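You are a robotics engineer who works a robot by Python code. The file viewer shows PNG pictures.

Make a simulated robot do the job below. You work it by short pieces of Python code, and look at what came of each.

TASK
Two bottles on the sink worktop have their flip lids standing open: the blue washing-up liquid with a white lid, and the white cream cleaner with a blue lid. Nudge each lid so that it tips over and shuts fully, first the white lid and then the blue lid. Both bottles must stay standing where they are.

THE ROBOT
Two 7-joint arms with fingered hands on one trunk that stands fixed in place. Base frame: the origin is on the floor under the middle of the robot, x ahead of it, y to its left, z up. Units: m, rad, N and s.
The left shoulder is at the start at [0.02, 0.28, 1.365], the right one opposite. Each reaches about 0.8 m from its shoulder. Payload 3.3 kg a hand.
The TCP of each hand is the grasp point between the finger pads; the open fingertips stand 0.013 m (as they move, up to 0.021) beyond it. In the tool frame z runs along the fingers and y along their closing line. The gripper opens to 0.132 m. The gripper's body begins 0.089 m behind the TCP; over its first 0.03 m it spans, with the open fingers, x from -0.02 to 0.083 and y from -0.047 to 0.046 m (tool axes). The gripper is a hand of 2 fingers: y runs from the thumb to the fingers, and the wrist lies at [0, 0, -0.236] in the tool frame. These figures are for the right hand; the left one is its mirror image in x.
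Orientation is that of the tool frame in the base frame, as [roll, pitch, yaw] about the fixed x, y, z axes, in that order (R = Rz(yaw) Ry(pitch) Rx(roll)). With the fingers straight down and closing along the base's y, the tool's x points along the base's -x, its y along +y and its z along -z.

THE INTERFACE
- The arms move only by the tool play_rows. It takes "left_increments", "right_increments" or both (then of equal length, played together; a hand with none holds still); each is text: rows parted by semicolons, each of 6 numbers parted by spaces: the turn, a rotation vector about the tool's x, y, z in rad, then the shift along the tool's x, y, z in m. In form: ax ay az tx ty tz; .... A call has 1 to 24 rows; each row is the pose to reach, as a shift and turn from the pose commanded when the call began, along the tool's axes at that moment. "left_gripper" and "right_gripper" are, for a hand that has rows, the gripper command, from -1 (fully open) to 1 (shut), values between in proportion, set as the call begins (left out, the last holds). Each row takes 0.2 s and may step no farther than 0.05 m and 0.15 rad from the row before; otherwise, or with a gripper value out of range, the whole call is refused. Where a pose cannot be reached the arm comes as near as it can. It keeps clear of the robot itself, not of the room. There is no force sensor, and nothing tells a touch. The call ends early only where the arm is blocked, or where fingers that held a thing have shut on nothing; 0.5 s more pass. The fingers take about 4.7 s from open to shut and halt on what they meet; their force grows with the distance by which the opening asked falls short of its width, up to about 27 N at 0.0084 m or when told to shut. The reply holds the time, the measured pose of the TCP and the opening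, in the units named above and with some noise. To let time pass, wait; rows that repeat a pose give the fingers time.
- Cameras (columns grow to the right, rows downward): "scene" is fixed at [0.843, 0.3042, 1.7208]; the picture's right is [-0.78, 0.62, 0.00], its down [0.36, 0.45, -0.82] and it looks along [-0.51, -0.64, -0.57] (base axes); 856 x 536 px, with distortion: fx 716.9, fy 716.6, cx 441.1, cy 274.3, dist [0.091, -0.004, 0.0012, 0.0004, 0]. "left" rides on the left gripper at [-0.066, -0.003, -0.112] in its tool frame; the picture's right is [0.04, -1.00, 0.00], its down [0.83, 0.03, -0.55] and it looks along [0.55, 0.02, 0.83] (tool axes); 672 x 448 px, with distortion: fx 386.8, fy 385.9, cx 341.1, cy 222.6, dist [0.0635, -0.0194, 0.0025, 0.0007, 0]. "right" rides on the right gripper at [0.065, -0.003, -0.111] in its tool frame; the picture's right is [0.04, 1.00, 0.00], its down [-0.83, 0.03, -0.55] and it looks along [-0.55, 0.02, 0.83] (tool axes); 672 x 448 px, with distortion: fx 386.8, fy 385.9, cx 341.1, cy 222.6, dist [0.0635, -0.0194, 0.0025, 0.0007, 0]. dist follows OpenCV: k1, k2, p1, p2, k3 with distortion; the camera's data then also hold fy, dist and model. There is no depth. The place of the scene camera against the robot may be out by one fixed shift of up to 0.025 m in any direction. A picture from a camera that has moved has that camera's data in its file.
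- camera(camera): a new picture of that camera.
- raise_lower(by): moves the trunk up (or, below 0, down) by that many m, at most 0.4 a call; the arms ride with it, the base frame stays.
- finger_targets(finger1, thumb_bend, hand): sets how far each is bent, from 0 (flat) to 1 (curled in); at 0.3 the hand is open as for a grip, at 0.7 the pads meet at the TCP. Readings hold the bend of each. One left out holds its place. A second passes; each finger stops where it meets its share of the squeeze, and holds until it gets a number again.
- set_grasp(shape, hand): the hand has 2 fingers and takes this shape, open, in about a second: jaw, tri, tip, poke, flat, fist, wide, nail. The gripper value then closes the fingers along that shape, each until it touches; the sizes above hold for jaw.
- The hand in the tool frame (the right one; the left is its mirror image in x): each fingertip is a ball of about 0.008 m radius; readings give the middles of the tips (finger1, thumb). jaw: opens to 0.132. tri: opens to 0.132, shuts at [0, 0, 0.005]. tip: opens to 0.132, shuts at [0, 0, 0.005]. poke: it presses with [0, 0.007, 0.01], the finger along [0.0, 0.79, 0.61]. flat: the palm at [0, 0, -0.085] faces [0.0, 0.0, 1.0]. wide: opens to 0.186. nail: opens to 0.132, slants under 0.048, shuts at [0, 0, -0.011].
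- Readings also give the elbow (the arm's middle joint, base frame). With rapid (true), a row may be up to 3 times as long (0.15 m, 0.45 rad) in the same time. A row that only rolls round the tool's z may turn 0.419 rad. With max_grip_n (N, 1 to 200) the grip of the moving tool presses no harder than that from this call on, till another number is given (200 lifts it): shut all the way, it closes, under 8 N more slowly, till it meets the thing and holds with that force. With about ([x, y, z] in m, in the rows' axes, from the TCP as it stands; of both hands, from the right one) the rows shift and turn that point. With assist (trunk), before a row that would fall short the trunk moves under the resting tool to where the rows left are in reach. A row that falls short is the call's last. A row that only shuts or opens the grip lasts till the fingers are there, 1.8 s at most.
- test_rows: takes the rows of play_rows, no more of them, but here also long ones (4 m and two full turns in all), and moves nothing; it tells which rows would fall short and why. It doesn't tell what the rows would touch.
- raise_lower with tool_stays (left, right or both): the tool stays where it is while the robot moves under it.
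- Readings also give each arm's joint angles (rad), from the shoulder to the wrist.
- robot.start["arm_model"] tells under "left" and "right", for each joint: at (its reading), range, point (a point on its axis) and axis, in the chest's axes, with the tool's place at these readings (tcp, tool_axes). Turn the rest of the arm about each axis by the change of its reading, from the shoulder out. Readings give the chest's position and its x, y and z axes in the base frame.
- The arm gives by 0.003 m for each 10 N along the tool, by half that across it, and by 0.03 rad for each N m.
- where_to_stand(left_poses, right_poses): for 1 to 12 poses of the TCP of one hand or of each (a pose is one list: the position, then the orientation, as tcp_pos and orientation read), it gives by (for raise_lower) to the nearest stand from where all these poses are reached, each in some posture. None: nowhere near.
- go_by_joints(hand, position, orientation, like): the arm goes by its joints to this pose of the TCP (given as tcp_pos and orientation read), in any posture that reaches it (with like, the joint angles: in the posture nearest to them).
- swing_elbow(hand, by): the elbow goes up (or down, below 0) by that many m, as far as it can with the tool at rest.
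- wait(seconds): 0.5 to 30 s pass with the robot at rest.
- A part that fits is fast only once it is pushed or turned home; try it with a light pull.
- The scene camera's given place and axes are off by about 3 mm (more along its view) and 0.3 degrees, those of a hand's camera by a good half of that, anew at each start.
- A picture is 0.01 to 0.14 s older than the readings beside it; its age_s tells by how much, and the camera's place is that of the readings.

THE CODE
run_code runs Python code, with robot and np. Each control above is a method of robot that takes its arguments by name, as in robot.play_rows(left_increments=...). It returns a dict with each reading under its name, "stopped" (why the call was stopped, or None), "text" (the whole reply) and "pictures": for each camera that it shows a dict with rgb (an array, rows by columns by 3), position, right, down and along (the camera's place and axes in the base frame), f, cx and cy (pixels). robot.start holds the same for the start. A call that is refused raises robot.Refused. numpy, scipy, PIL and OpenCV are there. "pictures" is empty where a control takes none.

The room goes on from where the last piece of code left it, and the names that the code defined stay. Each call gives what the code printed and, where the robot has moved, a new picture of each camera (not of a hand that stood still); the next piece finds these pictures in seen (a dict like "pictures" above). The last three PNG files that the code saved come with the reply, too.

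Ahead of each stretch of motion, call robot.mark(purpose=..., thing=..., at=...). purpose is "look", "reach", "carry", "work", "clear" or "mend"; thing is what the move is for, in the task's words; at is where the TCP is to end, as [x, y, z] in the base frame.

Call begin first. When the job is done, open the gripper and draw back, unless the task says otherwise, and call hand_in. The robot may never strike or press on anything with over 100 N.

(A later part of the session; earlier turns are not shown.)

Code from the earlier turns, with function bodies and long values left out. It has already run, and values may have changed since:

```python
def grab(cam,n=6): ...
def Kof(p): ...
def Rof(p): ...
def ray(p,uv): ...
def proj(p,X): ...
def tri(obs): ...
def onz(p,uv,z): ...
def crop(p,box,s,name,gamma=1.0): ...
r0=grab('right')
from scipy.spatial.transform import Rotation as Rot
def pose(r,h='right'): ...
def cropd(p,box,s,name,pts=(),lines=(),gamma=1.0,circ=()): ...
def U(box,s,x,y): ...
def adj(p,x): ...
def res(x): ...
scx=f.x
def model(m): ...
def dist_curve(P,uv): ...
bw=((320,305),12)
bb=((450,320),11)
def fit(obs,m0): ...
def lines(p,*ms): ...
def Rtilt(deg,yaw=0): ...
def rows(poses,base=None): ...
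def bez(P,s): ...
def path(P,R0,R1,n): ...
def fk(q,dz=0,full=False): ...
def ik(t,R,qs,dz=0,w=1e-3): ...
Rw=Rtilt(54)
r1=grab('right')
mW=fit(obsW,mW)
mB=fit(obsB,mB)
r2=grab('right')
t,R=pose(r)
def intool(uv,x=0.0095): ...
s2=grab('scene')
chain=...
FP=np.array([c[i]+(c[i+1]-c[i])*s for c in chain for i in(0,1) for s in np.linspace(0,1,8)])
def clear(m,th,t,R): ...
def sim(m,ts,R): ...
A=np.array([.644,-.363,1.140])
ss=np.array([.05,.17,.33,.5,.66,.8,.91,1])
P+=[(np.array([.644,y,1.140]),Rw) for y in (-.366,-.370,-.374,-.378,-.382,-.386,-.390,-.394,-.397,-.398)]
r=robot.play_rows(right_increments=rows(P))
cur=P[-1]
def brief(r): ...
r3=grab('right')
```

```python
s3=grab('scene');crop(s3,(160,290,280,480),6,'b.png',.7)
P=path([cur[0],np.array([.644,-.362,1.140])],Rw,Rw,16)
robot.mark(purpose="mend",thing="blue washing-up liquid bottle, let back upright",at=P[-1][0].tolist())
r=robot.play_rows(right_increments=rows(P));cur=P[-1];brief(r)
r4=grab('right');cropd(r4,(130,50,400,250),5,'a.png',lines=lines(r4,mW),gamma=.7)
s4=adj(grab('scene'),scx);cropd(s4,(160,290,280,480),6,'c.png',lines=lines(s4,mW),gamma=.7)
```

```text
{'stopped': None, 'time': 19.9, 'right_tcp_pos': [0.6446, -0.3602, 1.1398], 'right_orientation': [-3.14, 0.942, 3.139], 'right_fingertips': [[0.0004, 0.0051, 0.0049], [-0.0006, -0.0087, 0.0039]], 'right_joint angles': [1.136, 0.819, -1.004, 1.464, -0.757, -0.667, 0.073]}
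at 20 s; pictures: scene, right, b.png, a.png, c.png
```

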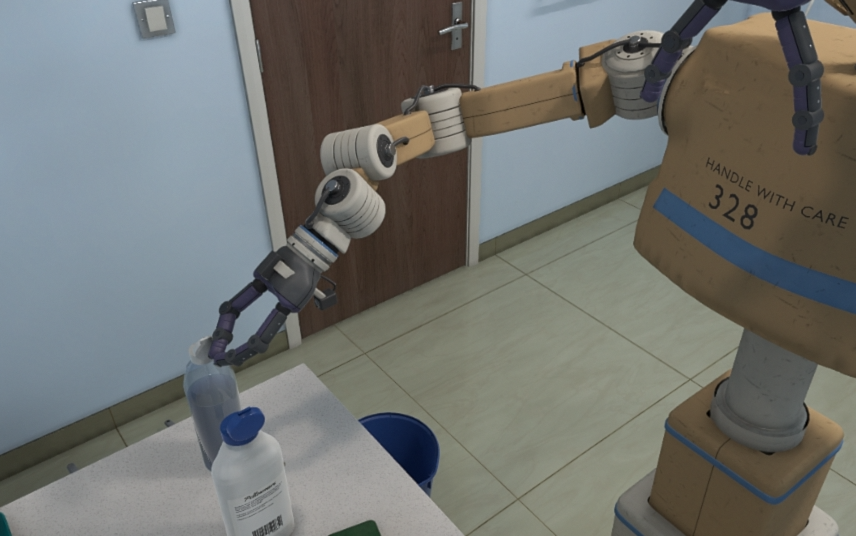

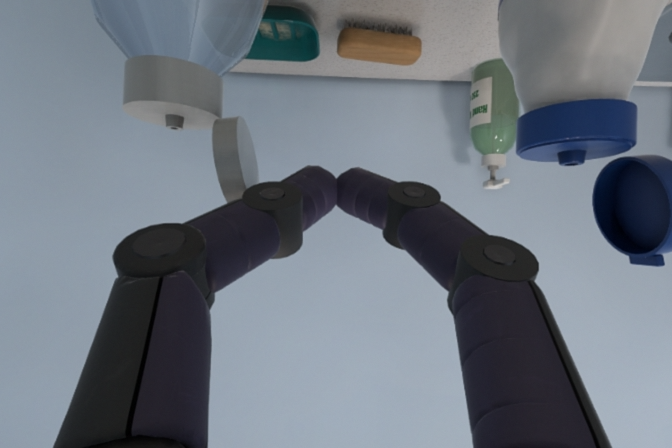

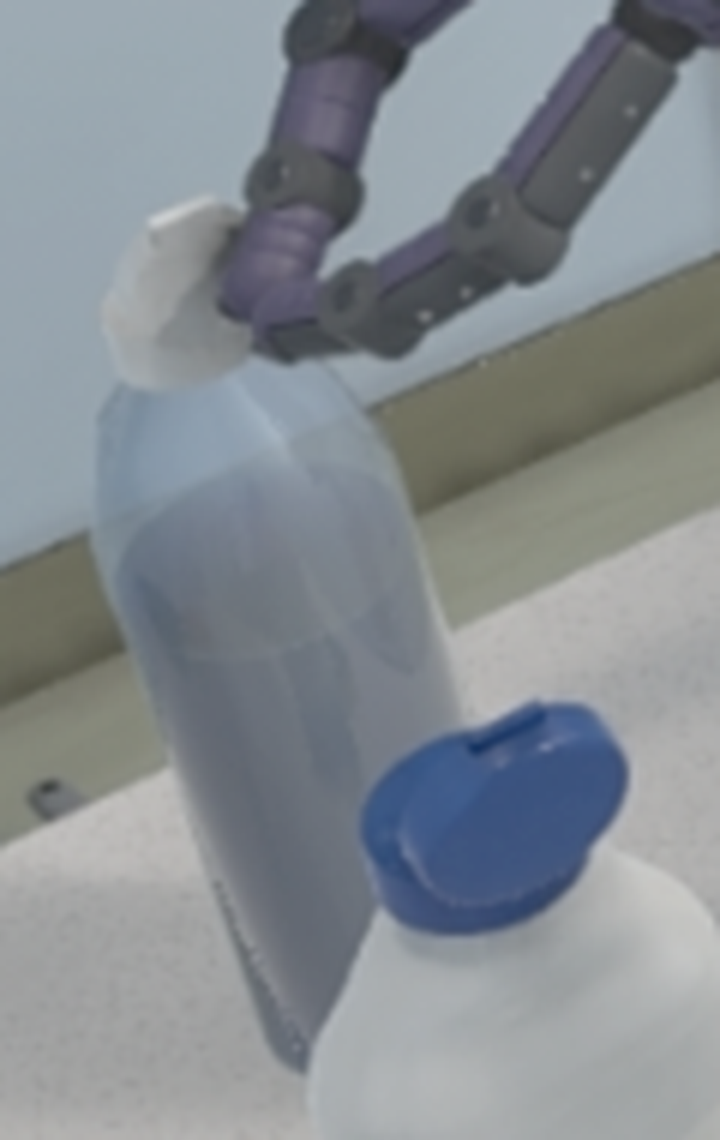

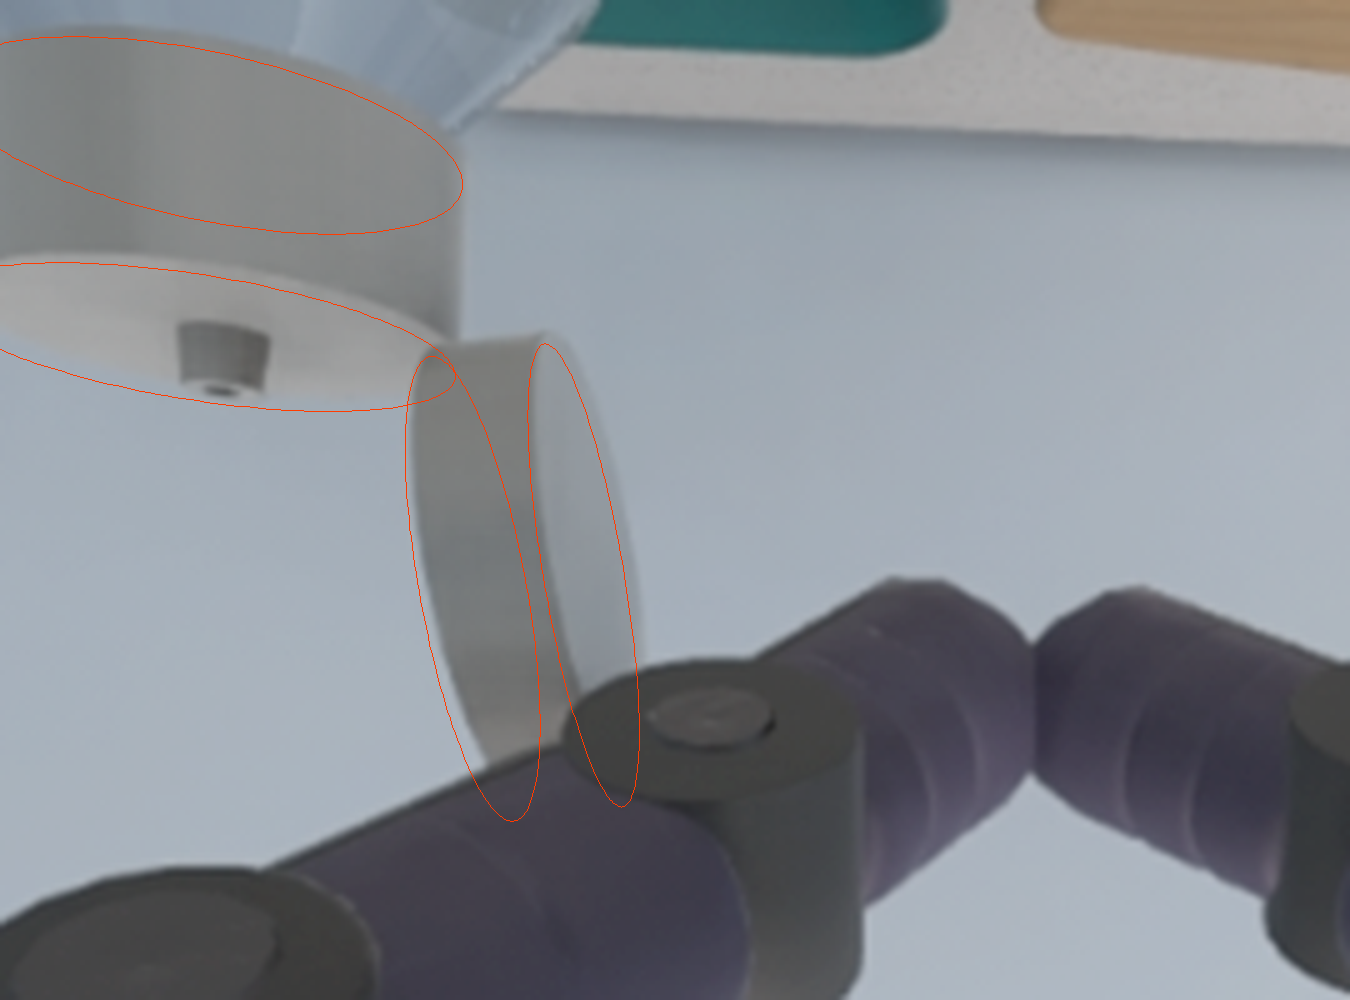

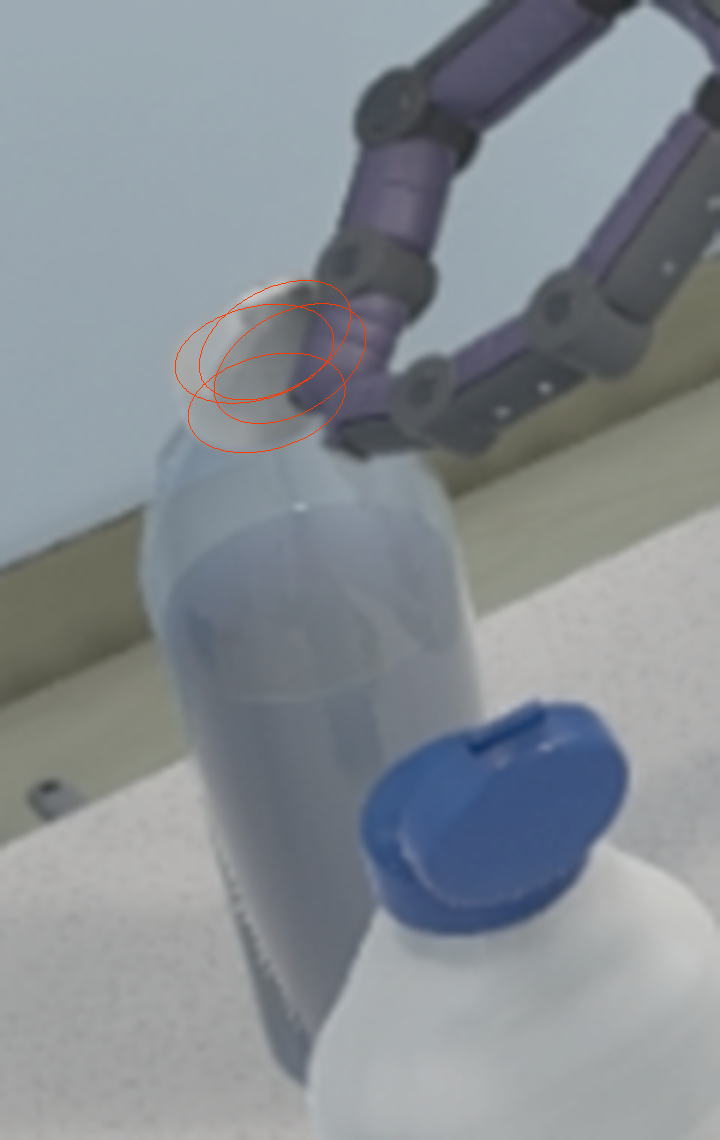

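```python
yz=[(-.364,1.1392),(-.367,1.1395),(-.370,1.141),(-.373,1.1428),(-.376,1.1445),(-.379,1.146),(-.382,1.147),(-.385,1.1476)]
P=[(np.array([.643,y,z]),Rw) for y,z in yz]
sim(mW,[p[0] for p in P],Rw)
robot.mark(purpose="work",thing="white lid of the blue washing-up liquid",at=P[-1][0].tolist())
r=robot.play_rows(right_increments=rows(P));cur=P[-1];brief(r)
r5=grab('right');cropd(r5,(150,50,400,250),5,'a.png',lines=lines(r5,mW),gamma=.7)
s5=adj(grab('scene'),scx);cropd(s5,(160,300,280,400),8,'c.png',gamma=.7)
```

```text
[ 0.643  -0.364   1.1392] 100 [0.0039 5.     0.0347 0.0138]
[ 0.643  -0.367   1.1395] 100 [0.0016 5.     0.0345 0.0137]
[ 0.643 -0.37   1.141] 99 [0.     4.     0.0342 0.0118]
[ 0.643  -0.373   1.1428] 94 [0.     4.     0.0347 0.0117]
[ 0.643  -0.376   1.1445] 89 [0.     3.     0.0338 0.0098]
[ 0.643 -0.379  1.146] 85 [0.0001 3.     0.0344 0.0097]
[ 0.643 -0.382  1.147] 81 [0.     3.     0.0347 0.0097]
[ 0.643  -0.385   1.1476] 76 [0.     2.     0.033  0.0078]
{'stopped': None, 'time': 22.0, 'right_tcp_pos': [0.6429, -0.3854, 1.1465], 'right_orientation': [3.141, 0.942, 3.139], 'right_fingertips': [[0.0004, 0.0051, 0.0049], [-0.0006, -0.0087, 0.0039]], 'right_joint angles': [1.161, 0.873, -1.021, 1.454, -0.764, -0.602, 0.073]}
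at 22 s; pictures: scene, right, a.png, c.png
```

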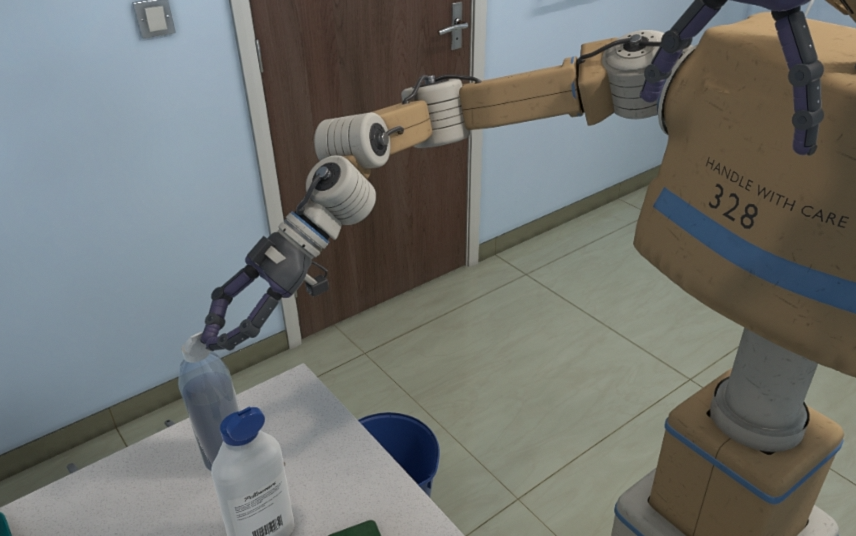

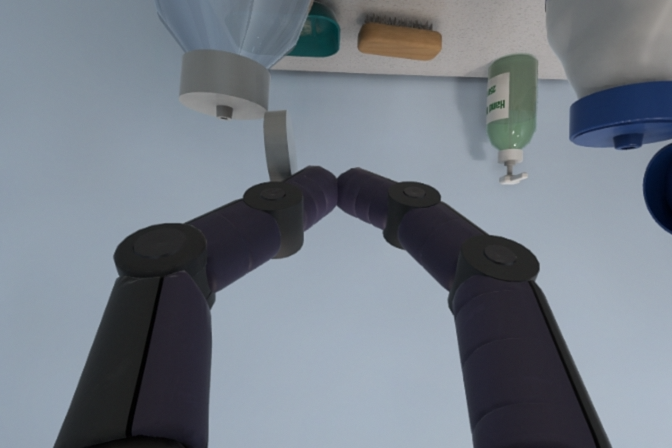

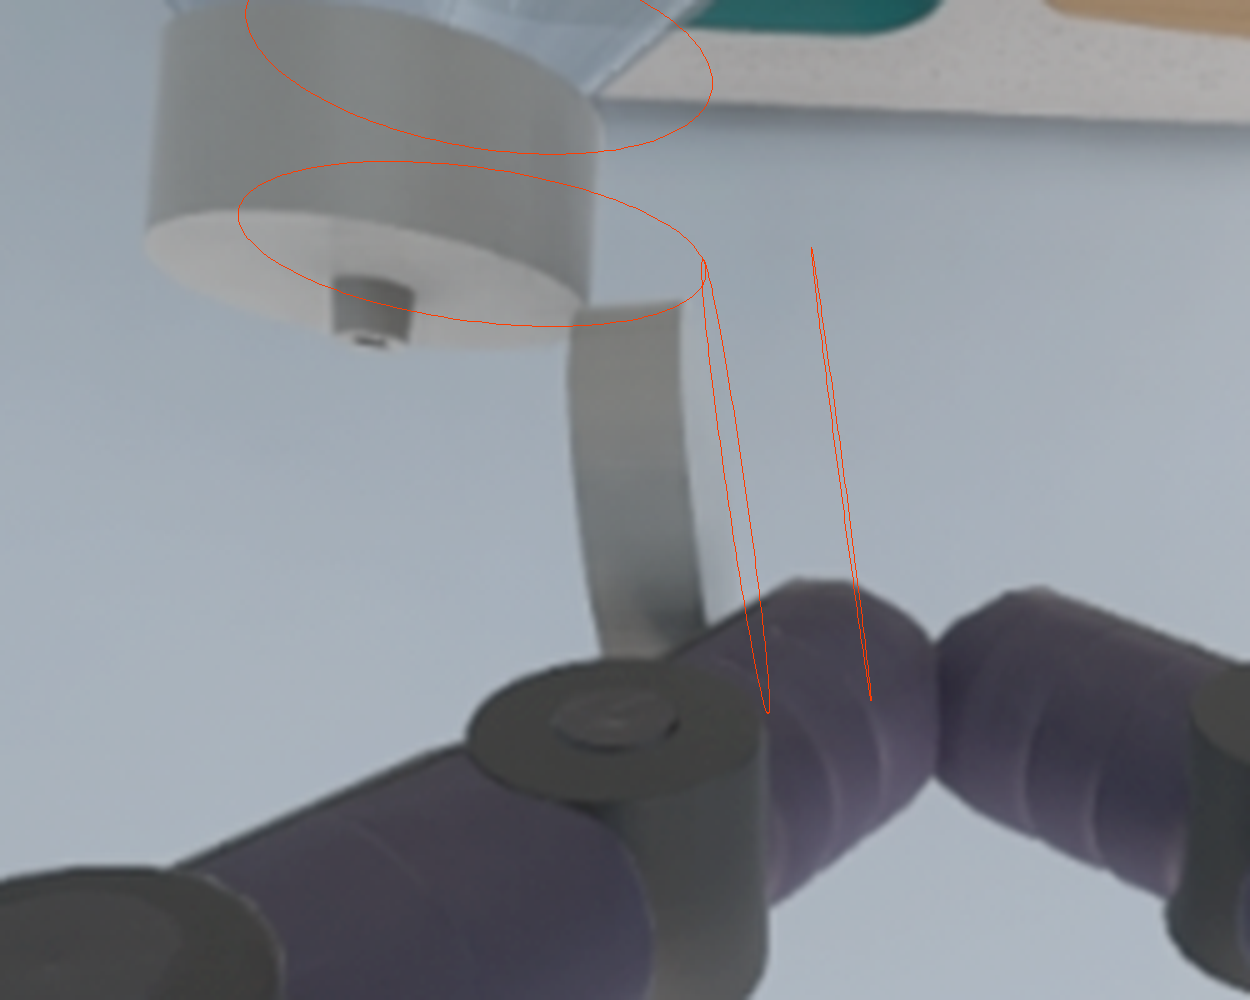

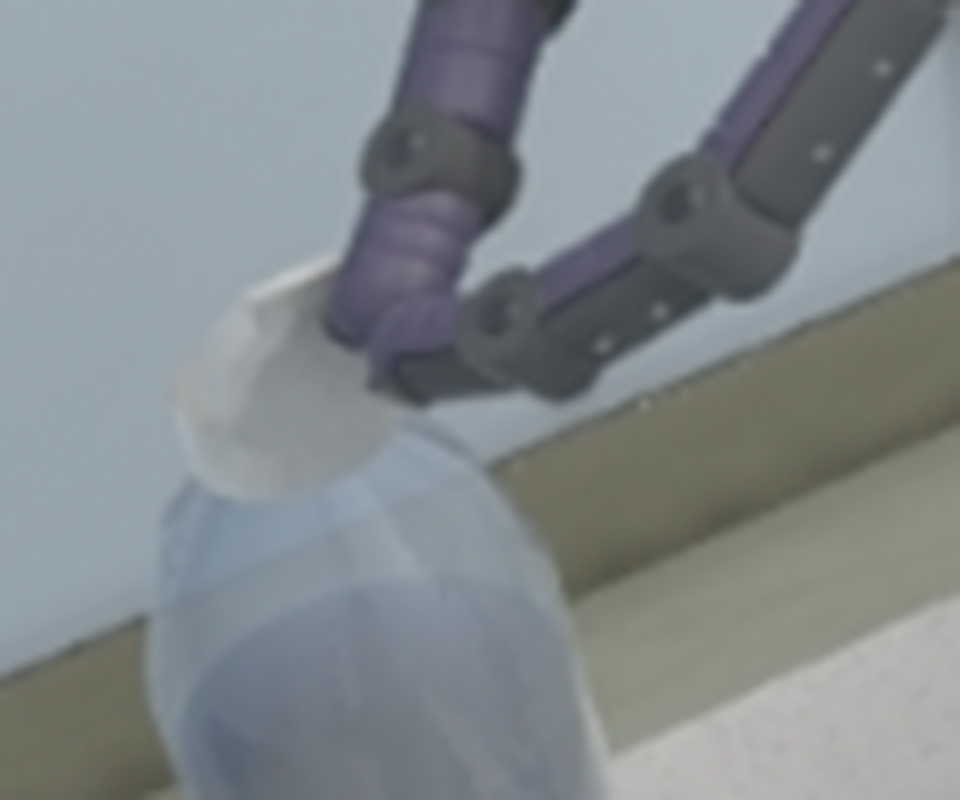

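```python
def Rp(phi,beta=65): return Rot.from_euler('x',phi,degrees=True).as_matrix()@Rtilt(beta)
pts=[(.643,-.383,1.1472),(.643,-.380,1.1463),(.643,-.377,1.145),(.643,-.374,1.1435),(.6425,-.371,1.142),(.641,-.368,1.141),(.637,-.365,1.141),(.630,-.364,1.141),(.621,-.365,1.141),(.613,-.368,1.140),(.608,-.372,1.139)]
P=[(np.array(p),Rw) for p in pts]
robot.mark(purpose="mend",thing="blue washing-up liquid bottle, let back upright",at=P[-1][0].tolist())
r=robot.play_rows(right_increments=rows(P));cur=P[-1]
R1=Rp(27)
P=path([cur[0],(.597,-.405,1.128),(.612,-.414,1.124)],Rw,R1,12)
robot.mark(purpose="reach",thing="white lid of the blue washing-up liquid",at=[.638,-.415,1.125])
r=robot.play_rows(right_increments=rows(P),right_gripper=0.0);cur=P[-1];brief(r);print(r['right_gripper_width'],r['right_bend'])
r6=grab('right');cropd(r6,(170,50,520,300),4,'a.png',lines=lines(r6,mW),gamma=.7)
s6=adj(grab('scene'),scx);cropd(s6,(160,300,280,420),8,'c.png',lines=lines(s6,mW),gamma=.7)
```

```text
{'stopped': None, 'time': 27.2, 'right_tcp_pos': [0.611, -0.414, 1.1234], 'right_orientation': [2.262, 0.935, 2.373], 'right_fingertips': [[0.0003, 0.0412, 0.006], [-0.0005, -0.0426, 0.0049]], 'right_joint angles': [0.764, 1.091, -0.909, 1.546, -0.241, -0.22, 0.234]}
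0.0665 [0.5, 0.5]
at 27 s; pictures: scene, right, a.png, c.png
```

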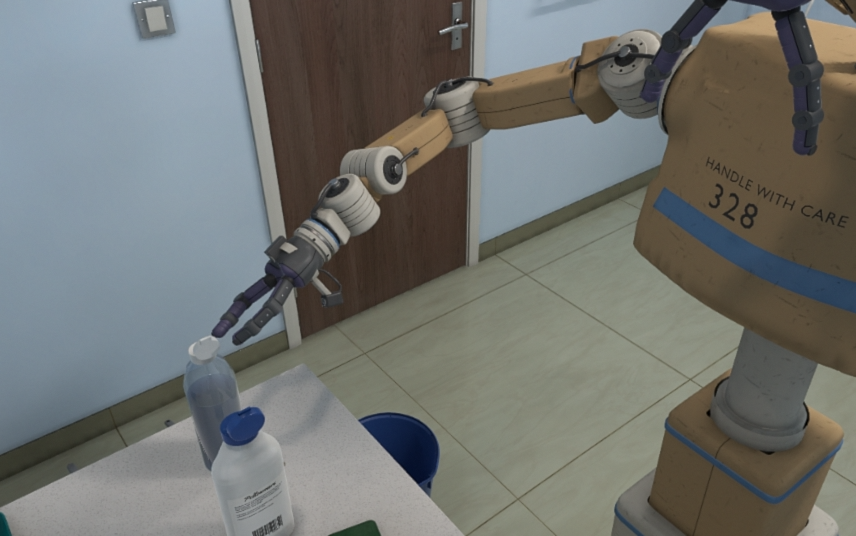

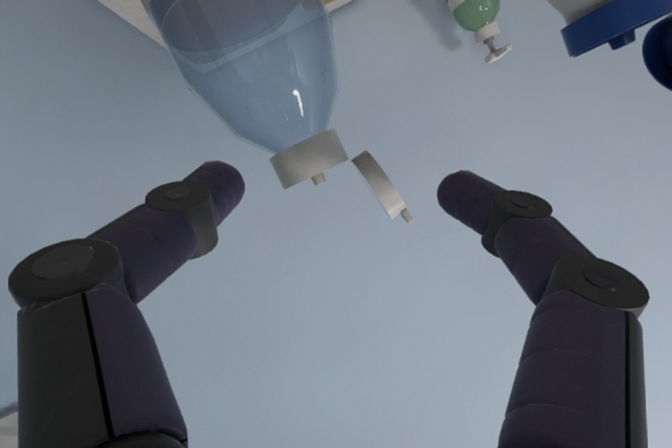

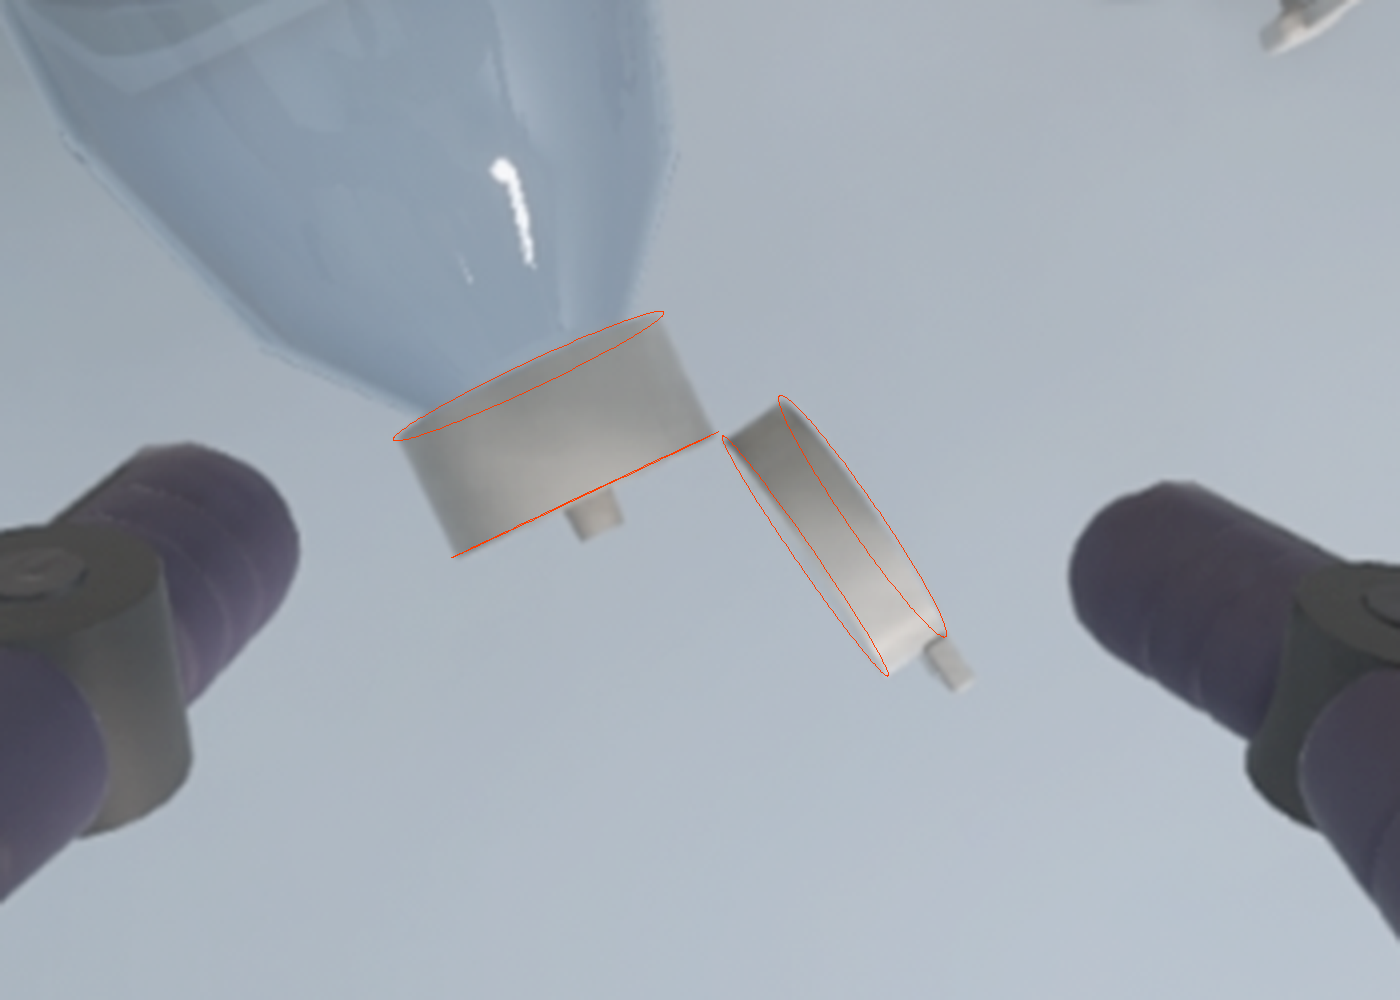

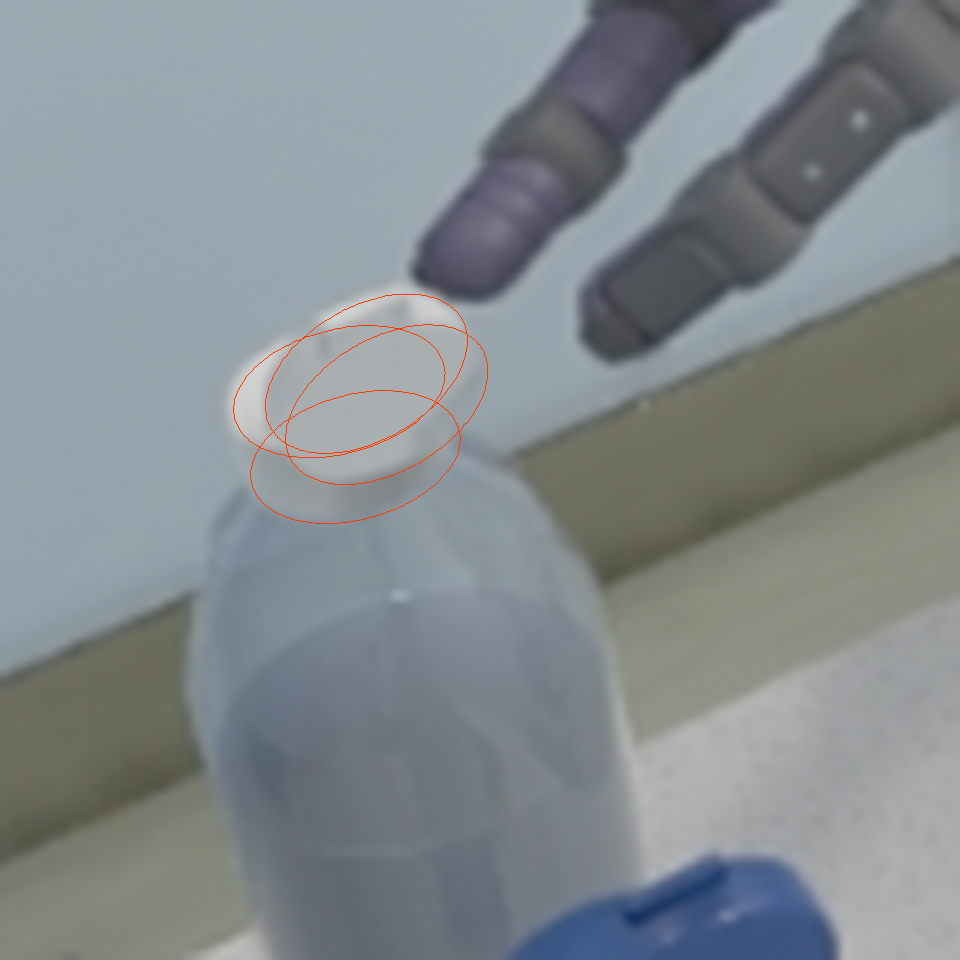

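```python
t,R=pose(r);r2=r6
print(intool((219,187),0),intool((463,196),0))
def pinch(m,th,a,gT=0,gF=0,zT=-.0068,beta=65):
    mm=np.array(m);mm[7]=np.radians(th);_,g=model(mm)
    T=g['c']-g['u']*(m[3]+.008+gT)+[0,0,zT]
    F=g['L']+g['a']*(a-m[3])+g['n']*(m[5]+.008+gF)
    d=F-T;D=np.linalg.norm(d);phi=np.degrees(np.arctan2(d[2],d[1]));R=Rp(phi,beta)
    return (F+T)/2-R@np.array([0,-.0003,.0055]),R,1-2*(D-.017)/.132,phi
for th,a in[(99.6,.026),(85,.025),(70,.0238),(55,.0225),(40,.021),(20,.019),(0,.017)]:
    p=pinch(mW,th,a);print(th,p[0],p[2:])
t1,R1,g1,ph=pinch(mW,99.6,.026,.002,.003);print(t1,g1,ph)
P=path([cur[0],t1],cur[1],R1,8)
robot.mark(purpose="reach",thing="white lid of the blue washing-up liquid",at=t1.tolist())
r=robot.play_rows(right_increments=rows(P),right_gripper=float(g1));cur=P[-1];brief(r);print(r['right_gripper_width'],r['right_bend'])
def look(m,sbox=(160,300,280,420)):
    global rr,sS
    rr=grab('right');cropd(rr,(170,50,520,300),4,'a.png',lines=lines(rr,m)[:2],gamma=.7)
    sS=adj(grab('scene'),scx);cropd(sS,sbox,8,'c.png',gamma=.7)
look(mW)
```

```text
[ 0.     -0.0413  0.0068] [0.     0.0432 0.0067]
99.6 [ 0.6451 -0.4137  1.1222] (np.float64(0.24729959843588234), np.float64(27.168795988219326))
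85 [ 0.6451 -0.4172  1.1237] (np.float64(0.30853608857290993), np.float64(32.42971911754645))
70 [ 0.645  -0.4208  1.1242] (np.float64(0.3831617066022659), np.float64(37.226990760245265))
55 [ 0.6449 -0.4243  1.1239] (np.float64(0.46597925408882424), np.float64(41.27576344243992))
40 [ 0.6449 -0.4273  1.1228] (np.float64(0.5533303705779181), np.float64(44.19598871793063))
20 [ 0.6448 -0.4306  1.1206] (np.float64(0.669850332659339), np.float64(46.07510632307277))
0 [ 0.6448 -0.4328  1.1177] (np.float64(0.7779997748309991), np.float64(44.623621662801995))
[ 0.6451 -0.4132  1.122 ] 0.18314065346933062 24.97947140107026
{'stopped': None, 'time': 29.1, 'right_tcp_pos': [0.6453, -0.4147, 1.122], 'right_orientation': [2.311, 0.964, 2.411], 'right_fingertips': [[0.0004, 0.0356, 0.0055], [-0.0001, -0.0354, 0.0048]], 'right_joint angles': [0.859, 0.976, -0.929, 1.375, -0.291, -0.199, 0.148]}
0.0533 [0.54, 0.54]
at 29 s; pictures: scene, right, a.png, c.png
```

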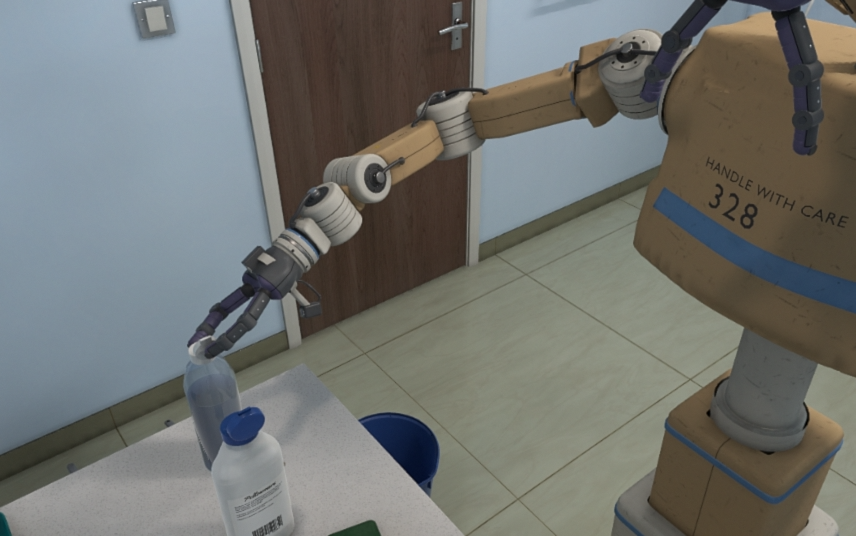

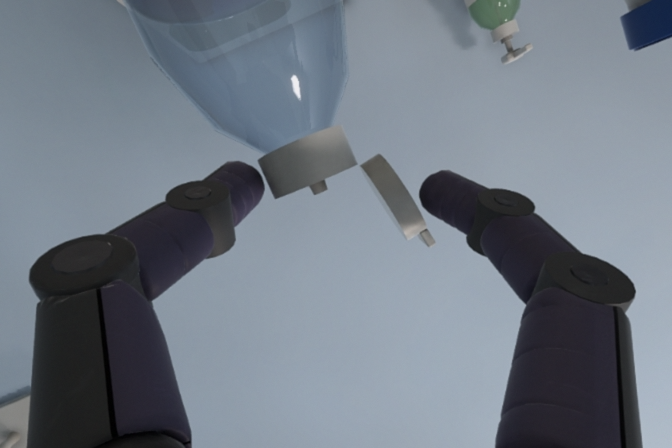

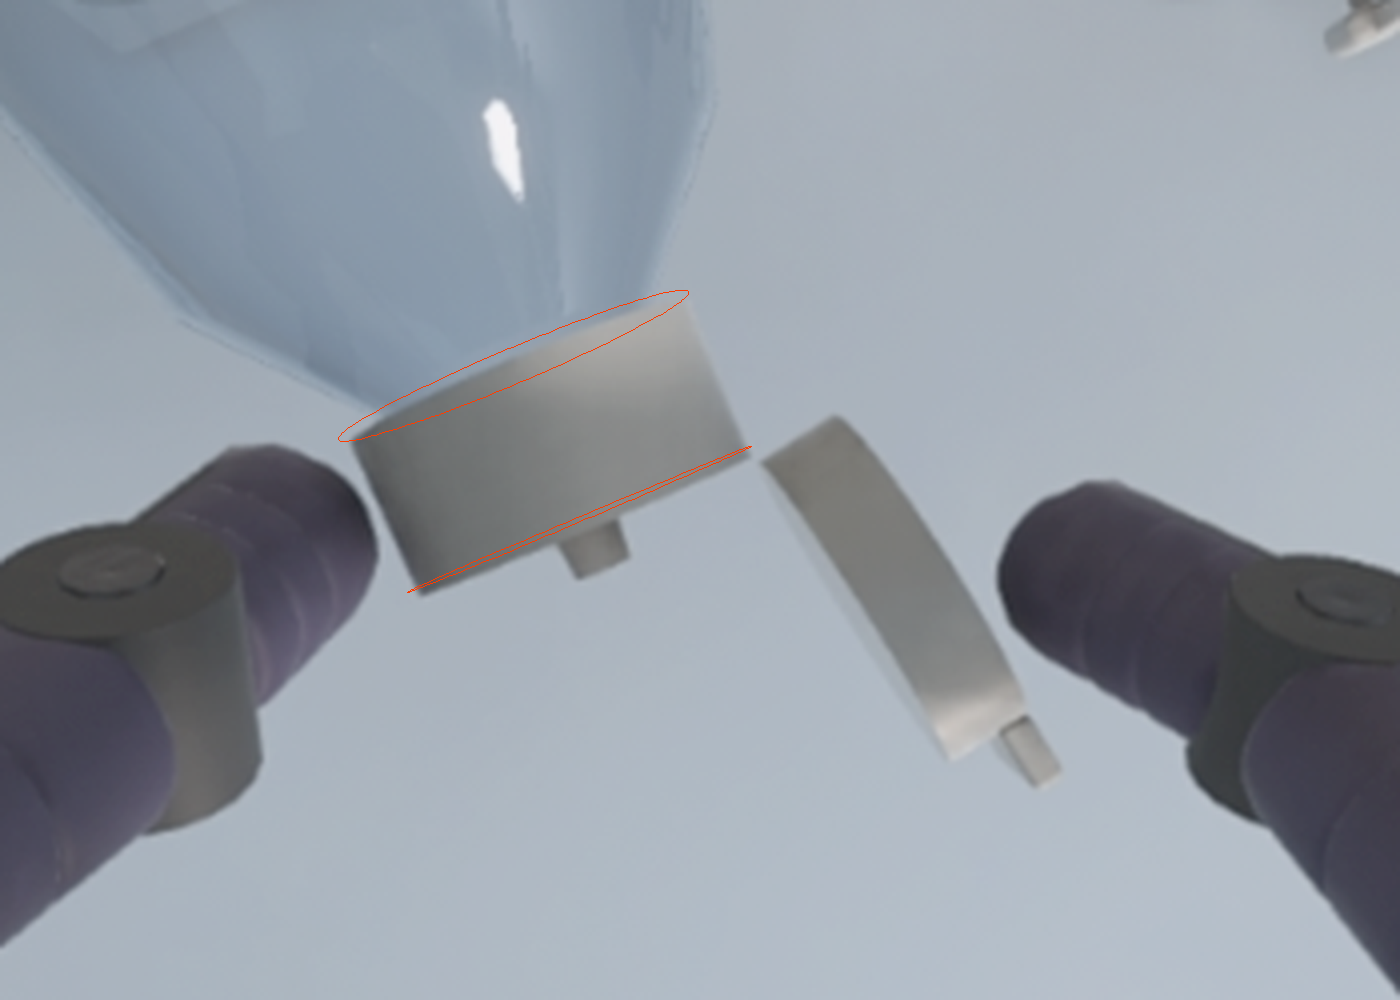

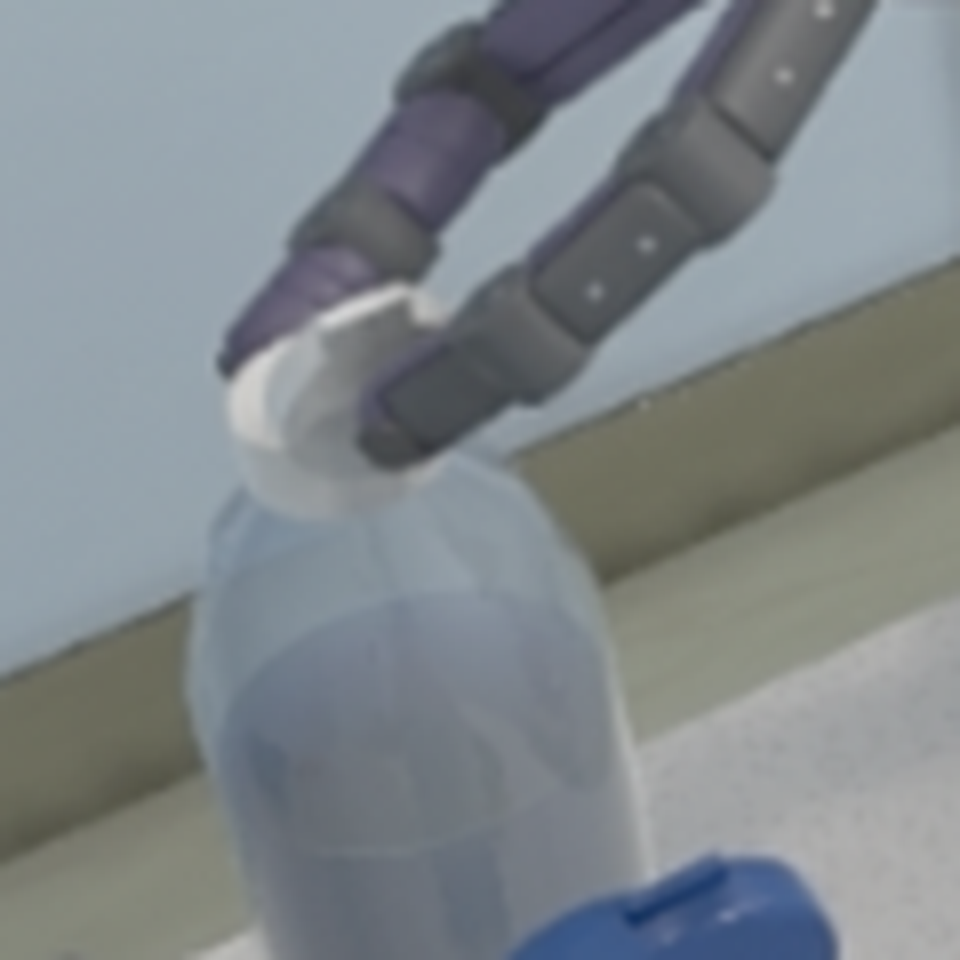

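```python
def aW(th): return .017+.009*th/99.6
Q=[pinch(mW,th,aW(th)) for th in (94,82,70)]
P=[q[:2] for q in Q]
robot.mark(purpose="work",thing="white lid of the blue washing-up liquid",at=P[-1][0].tolist())
r=robot.play_rows(right_increments=rows(P),right_gripper=float(Q[-1][2]));cur=P[-1];brief(r);print(r['right_gripper_width'],r['right_bend'])
look(mW)
```

```text
{'stopped': None, 'time': 30.2, 'right_tcp_pos': [0.6441, -0.4205, 1.1237], 'right_orientation': [2.085, 0.814, 2.229], 'right_fingertips': [[-0.0001, 0.0214, 0.0025], [-0.0004, -0.0237, 0.0025]], 'right_joint angles': [0.813, 0.972, -0.86, 1.297, -0.286, -0.035, 0.279]}
0.0359 [0.63, 0.59]
at 30 s; pictures: scene, right, a.png, c.png
```

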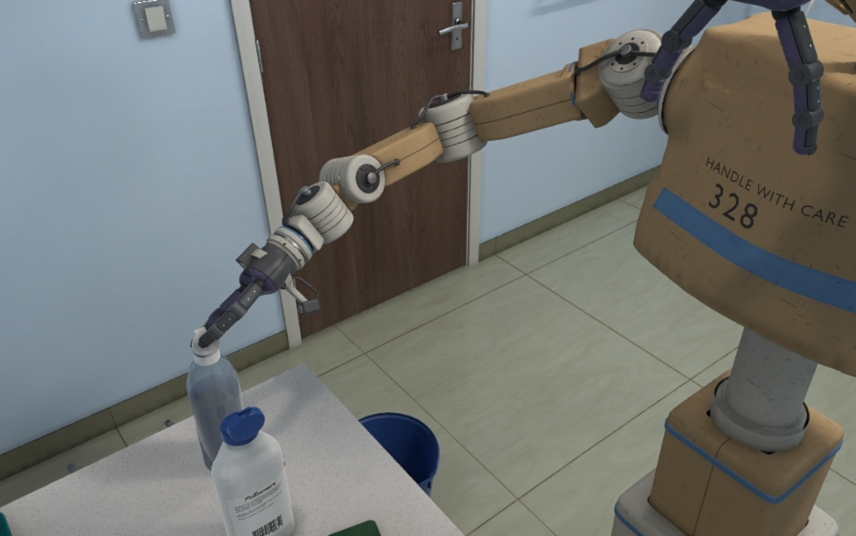

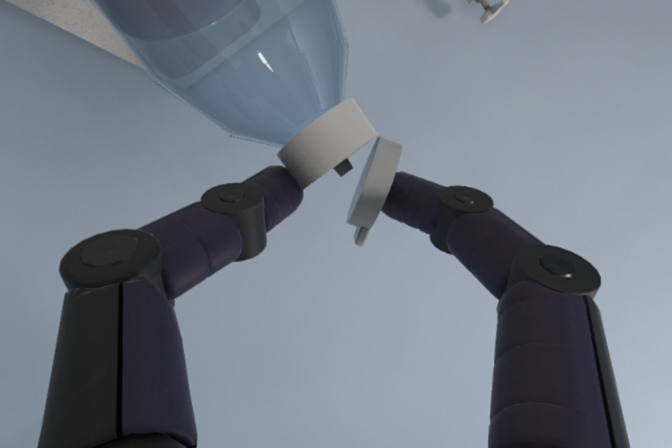

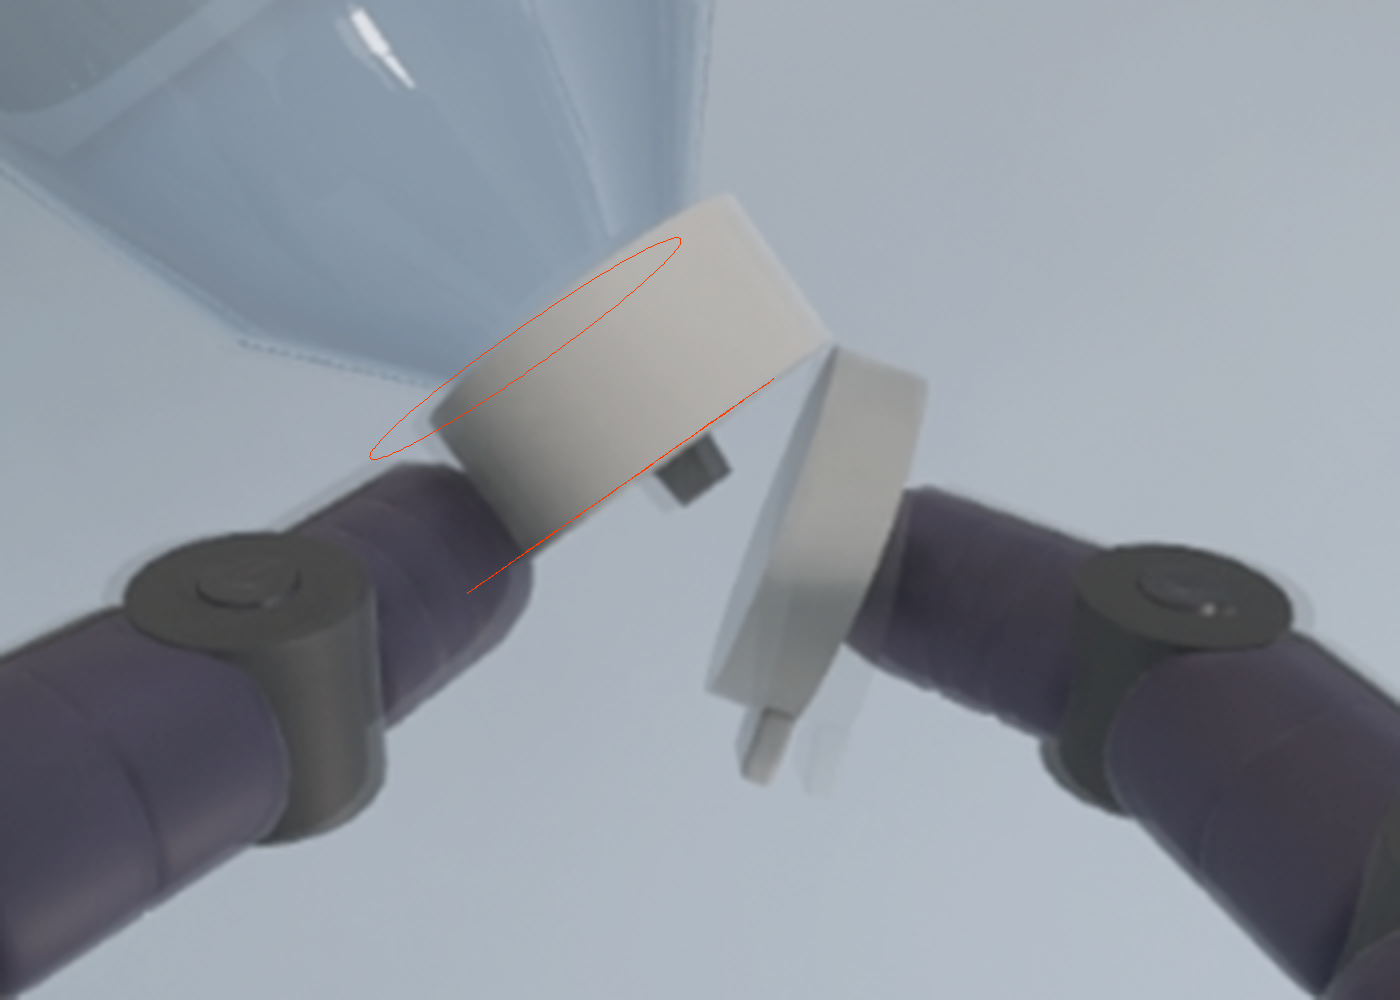

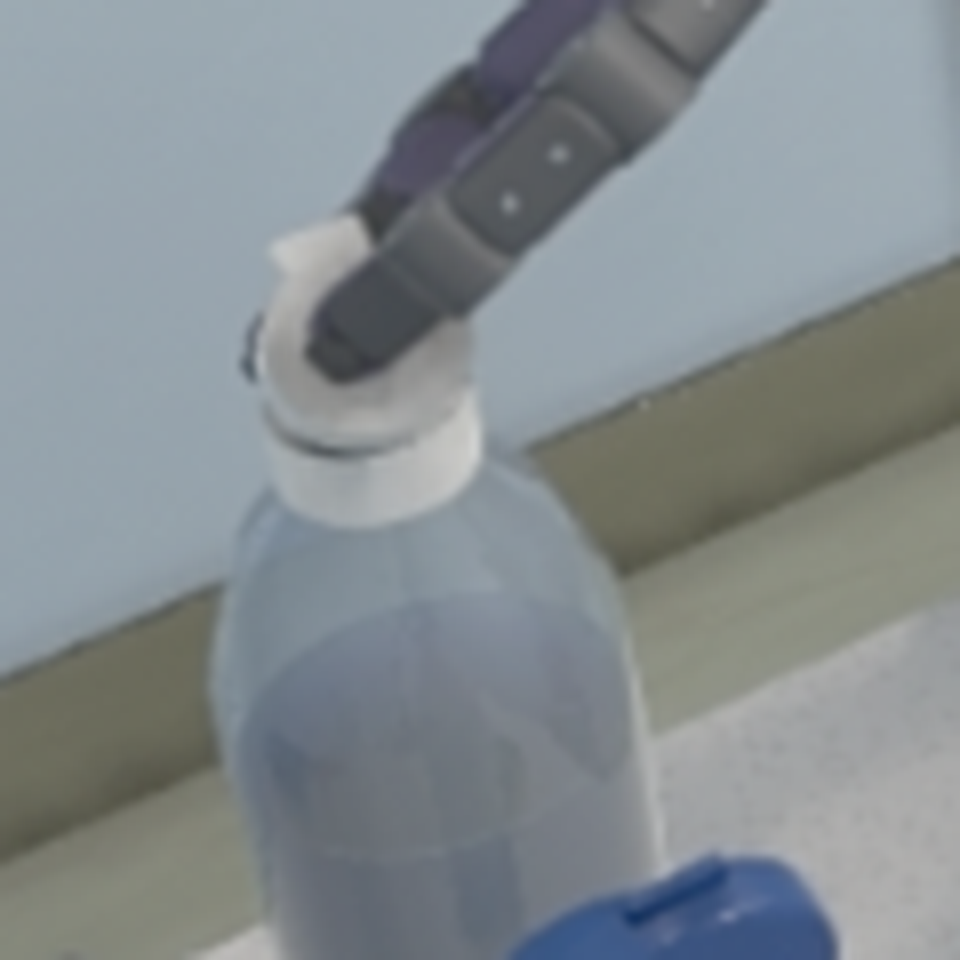

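```python
c=robot.camera(camera='right');print(c['text'])
look(mW)
def onx(p,uv,x):
    o,d=ray(p,uv); return o+d*(x-o[0])/d[0]
for n,q in dict(hinge=(833,340),front=(527,555),lidend=(708,690),capbot=(430,420),finger=(925,575),thumb=(435,565)).items():print(n,onx(rr,U((170,50),4,*q),.649))
```

```text
taken
hinge [ 0.649  -0.3973  1.1117]
front [ 0.649  -0.4286  1.1118]
lidend [ 0.649  -0.4226  1.1301]
capbot [ 0.649  -0.4287  1.098 ]
finger [ 0.649  -0.4017  1.1325]
thumb [ 0.649  -0.4355  1.108 ]
at 30 s; pictures: a.png, c.png
```

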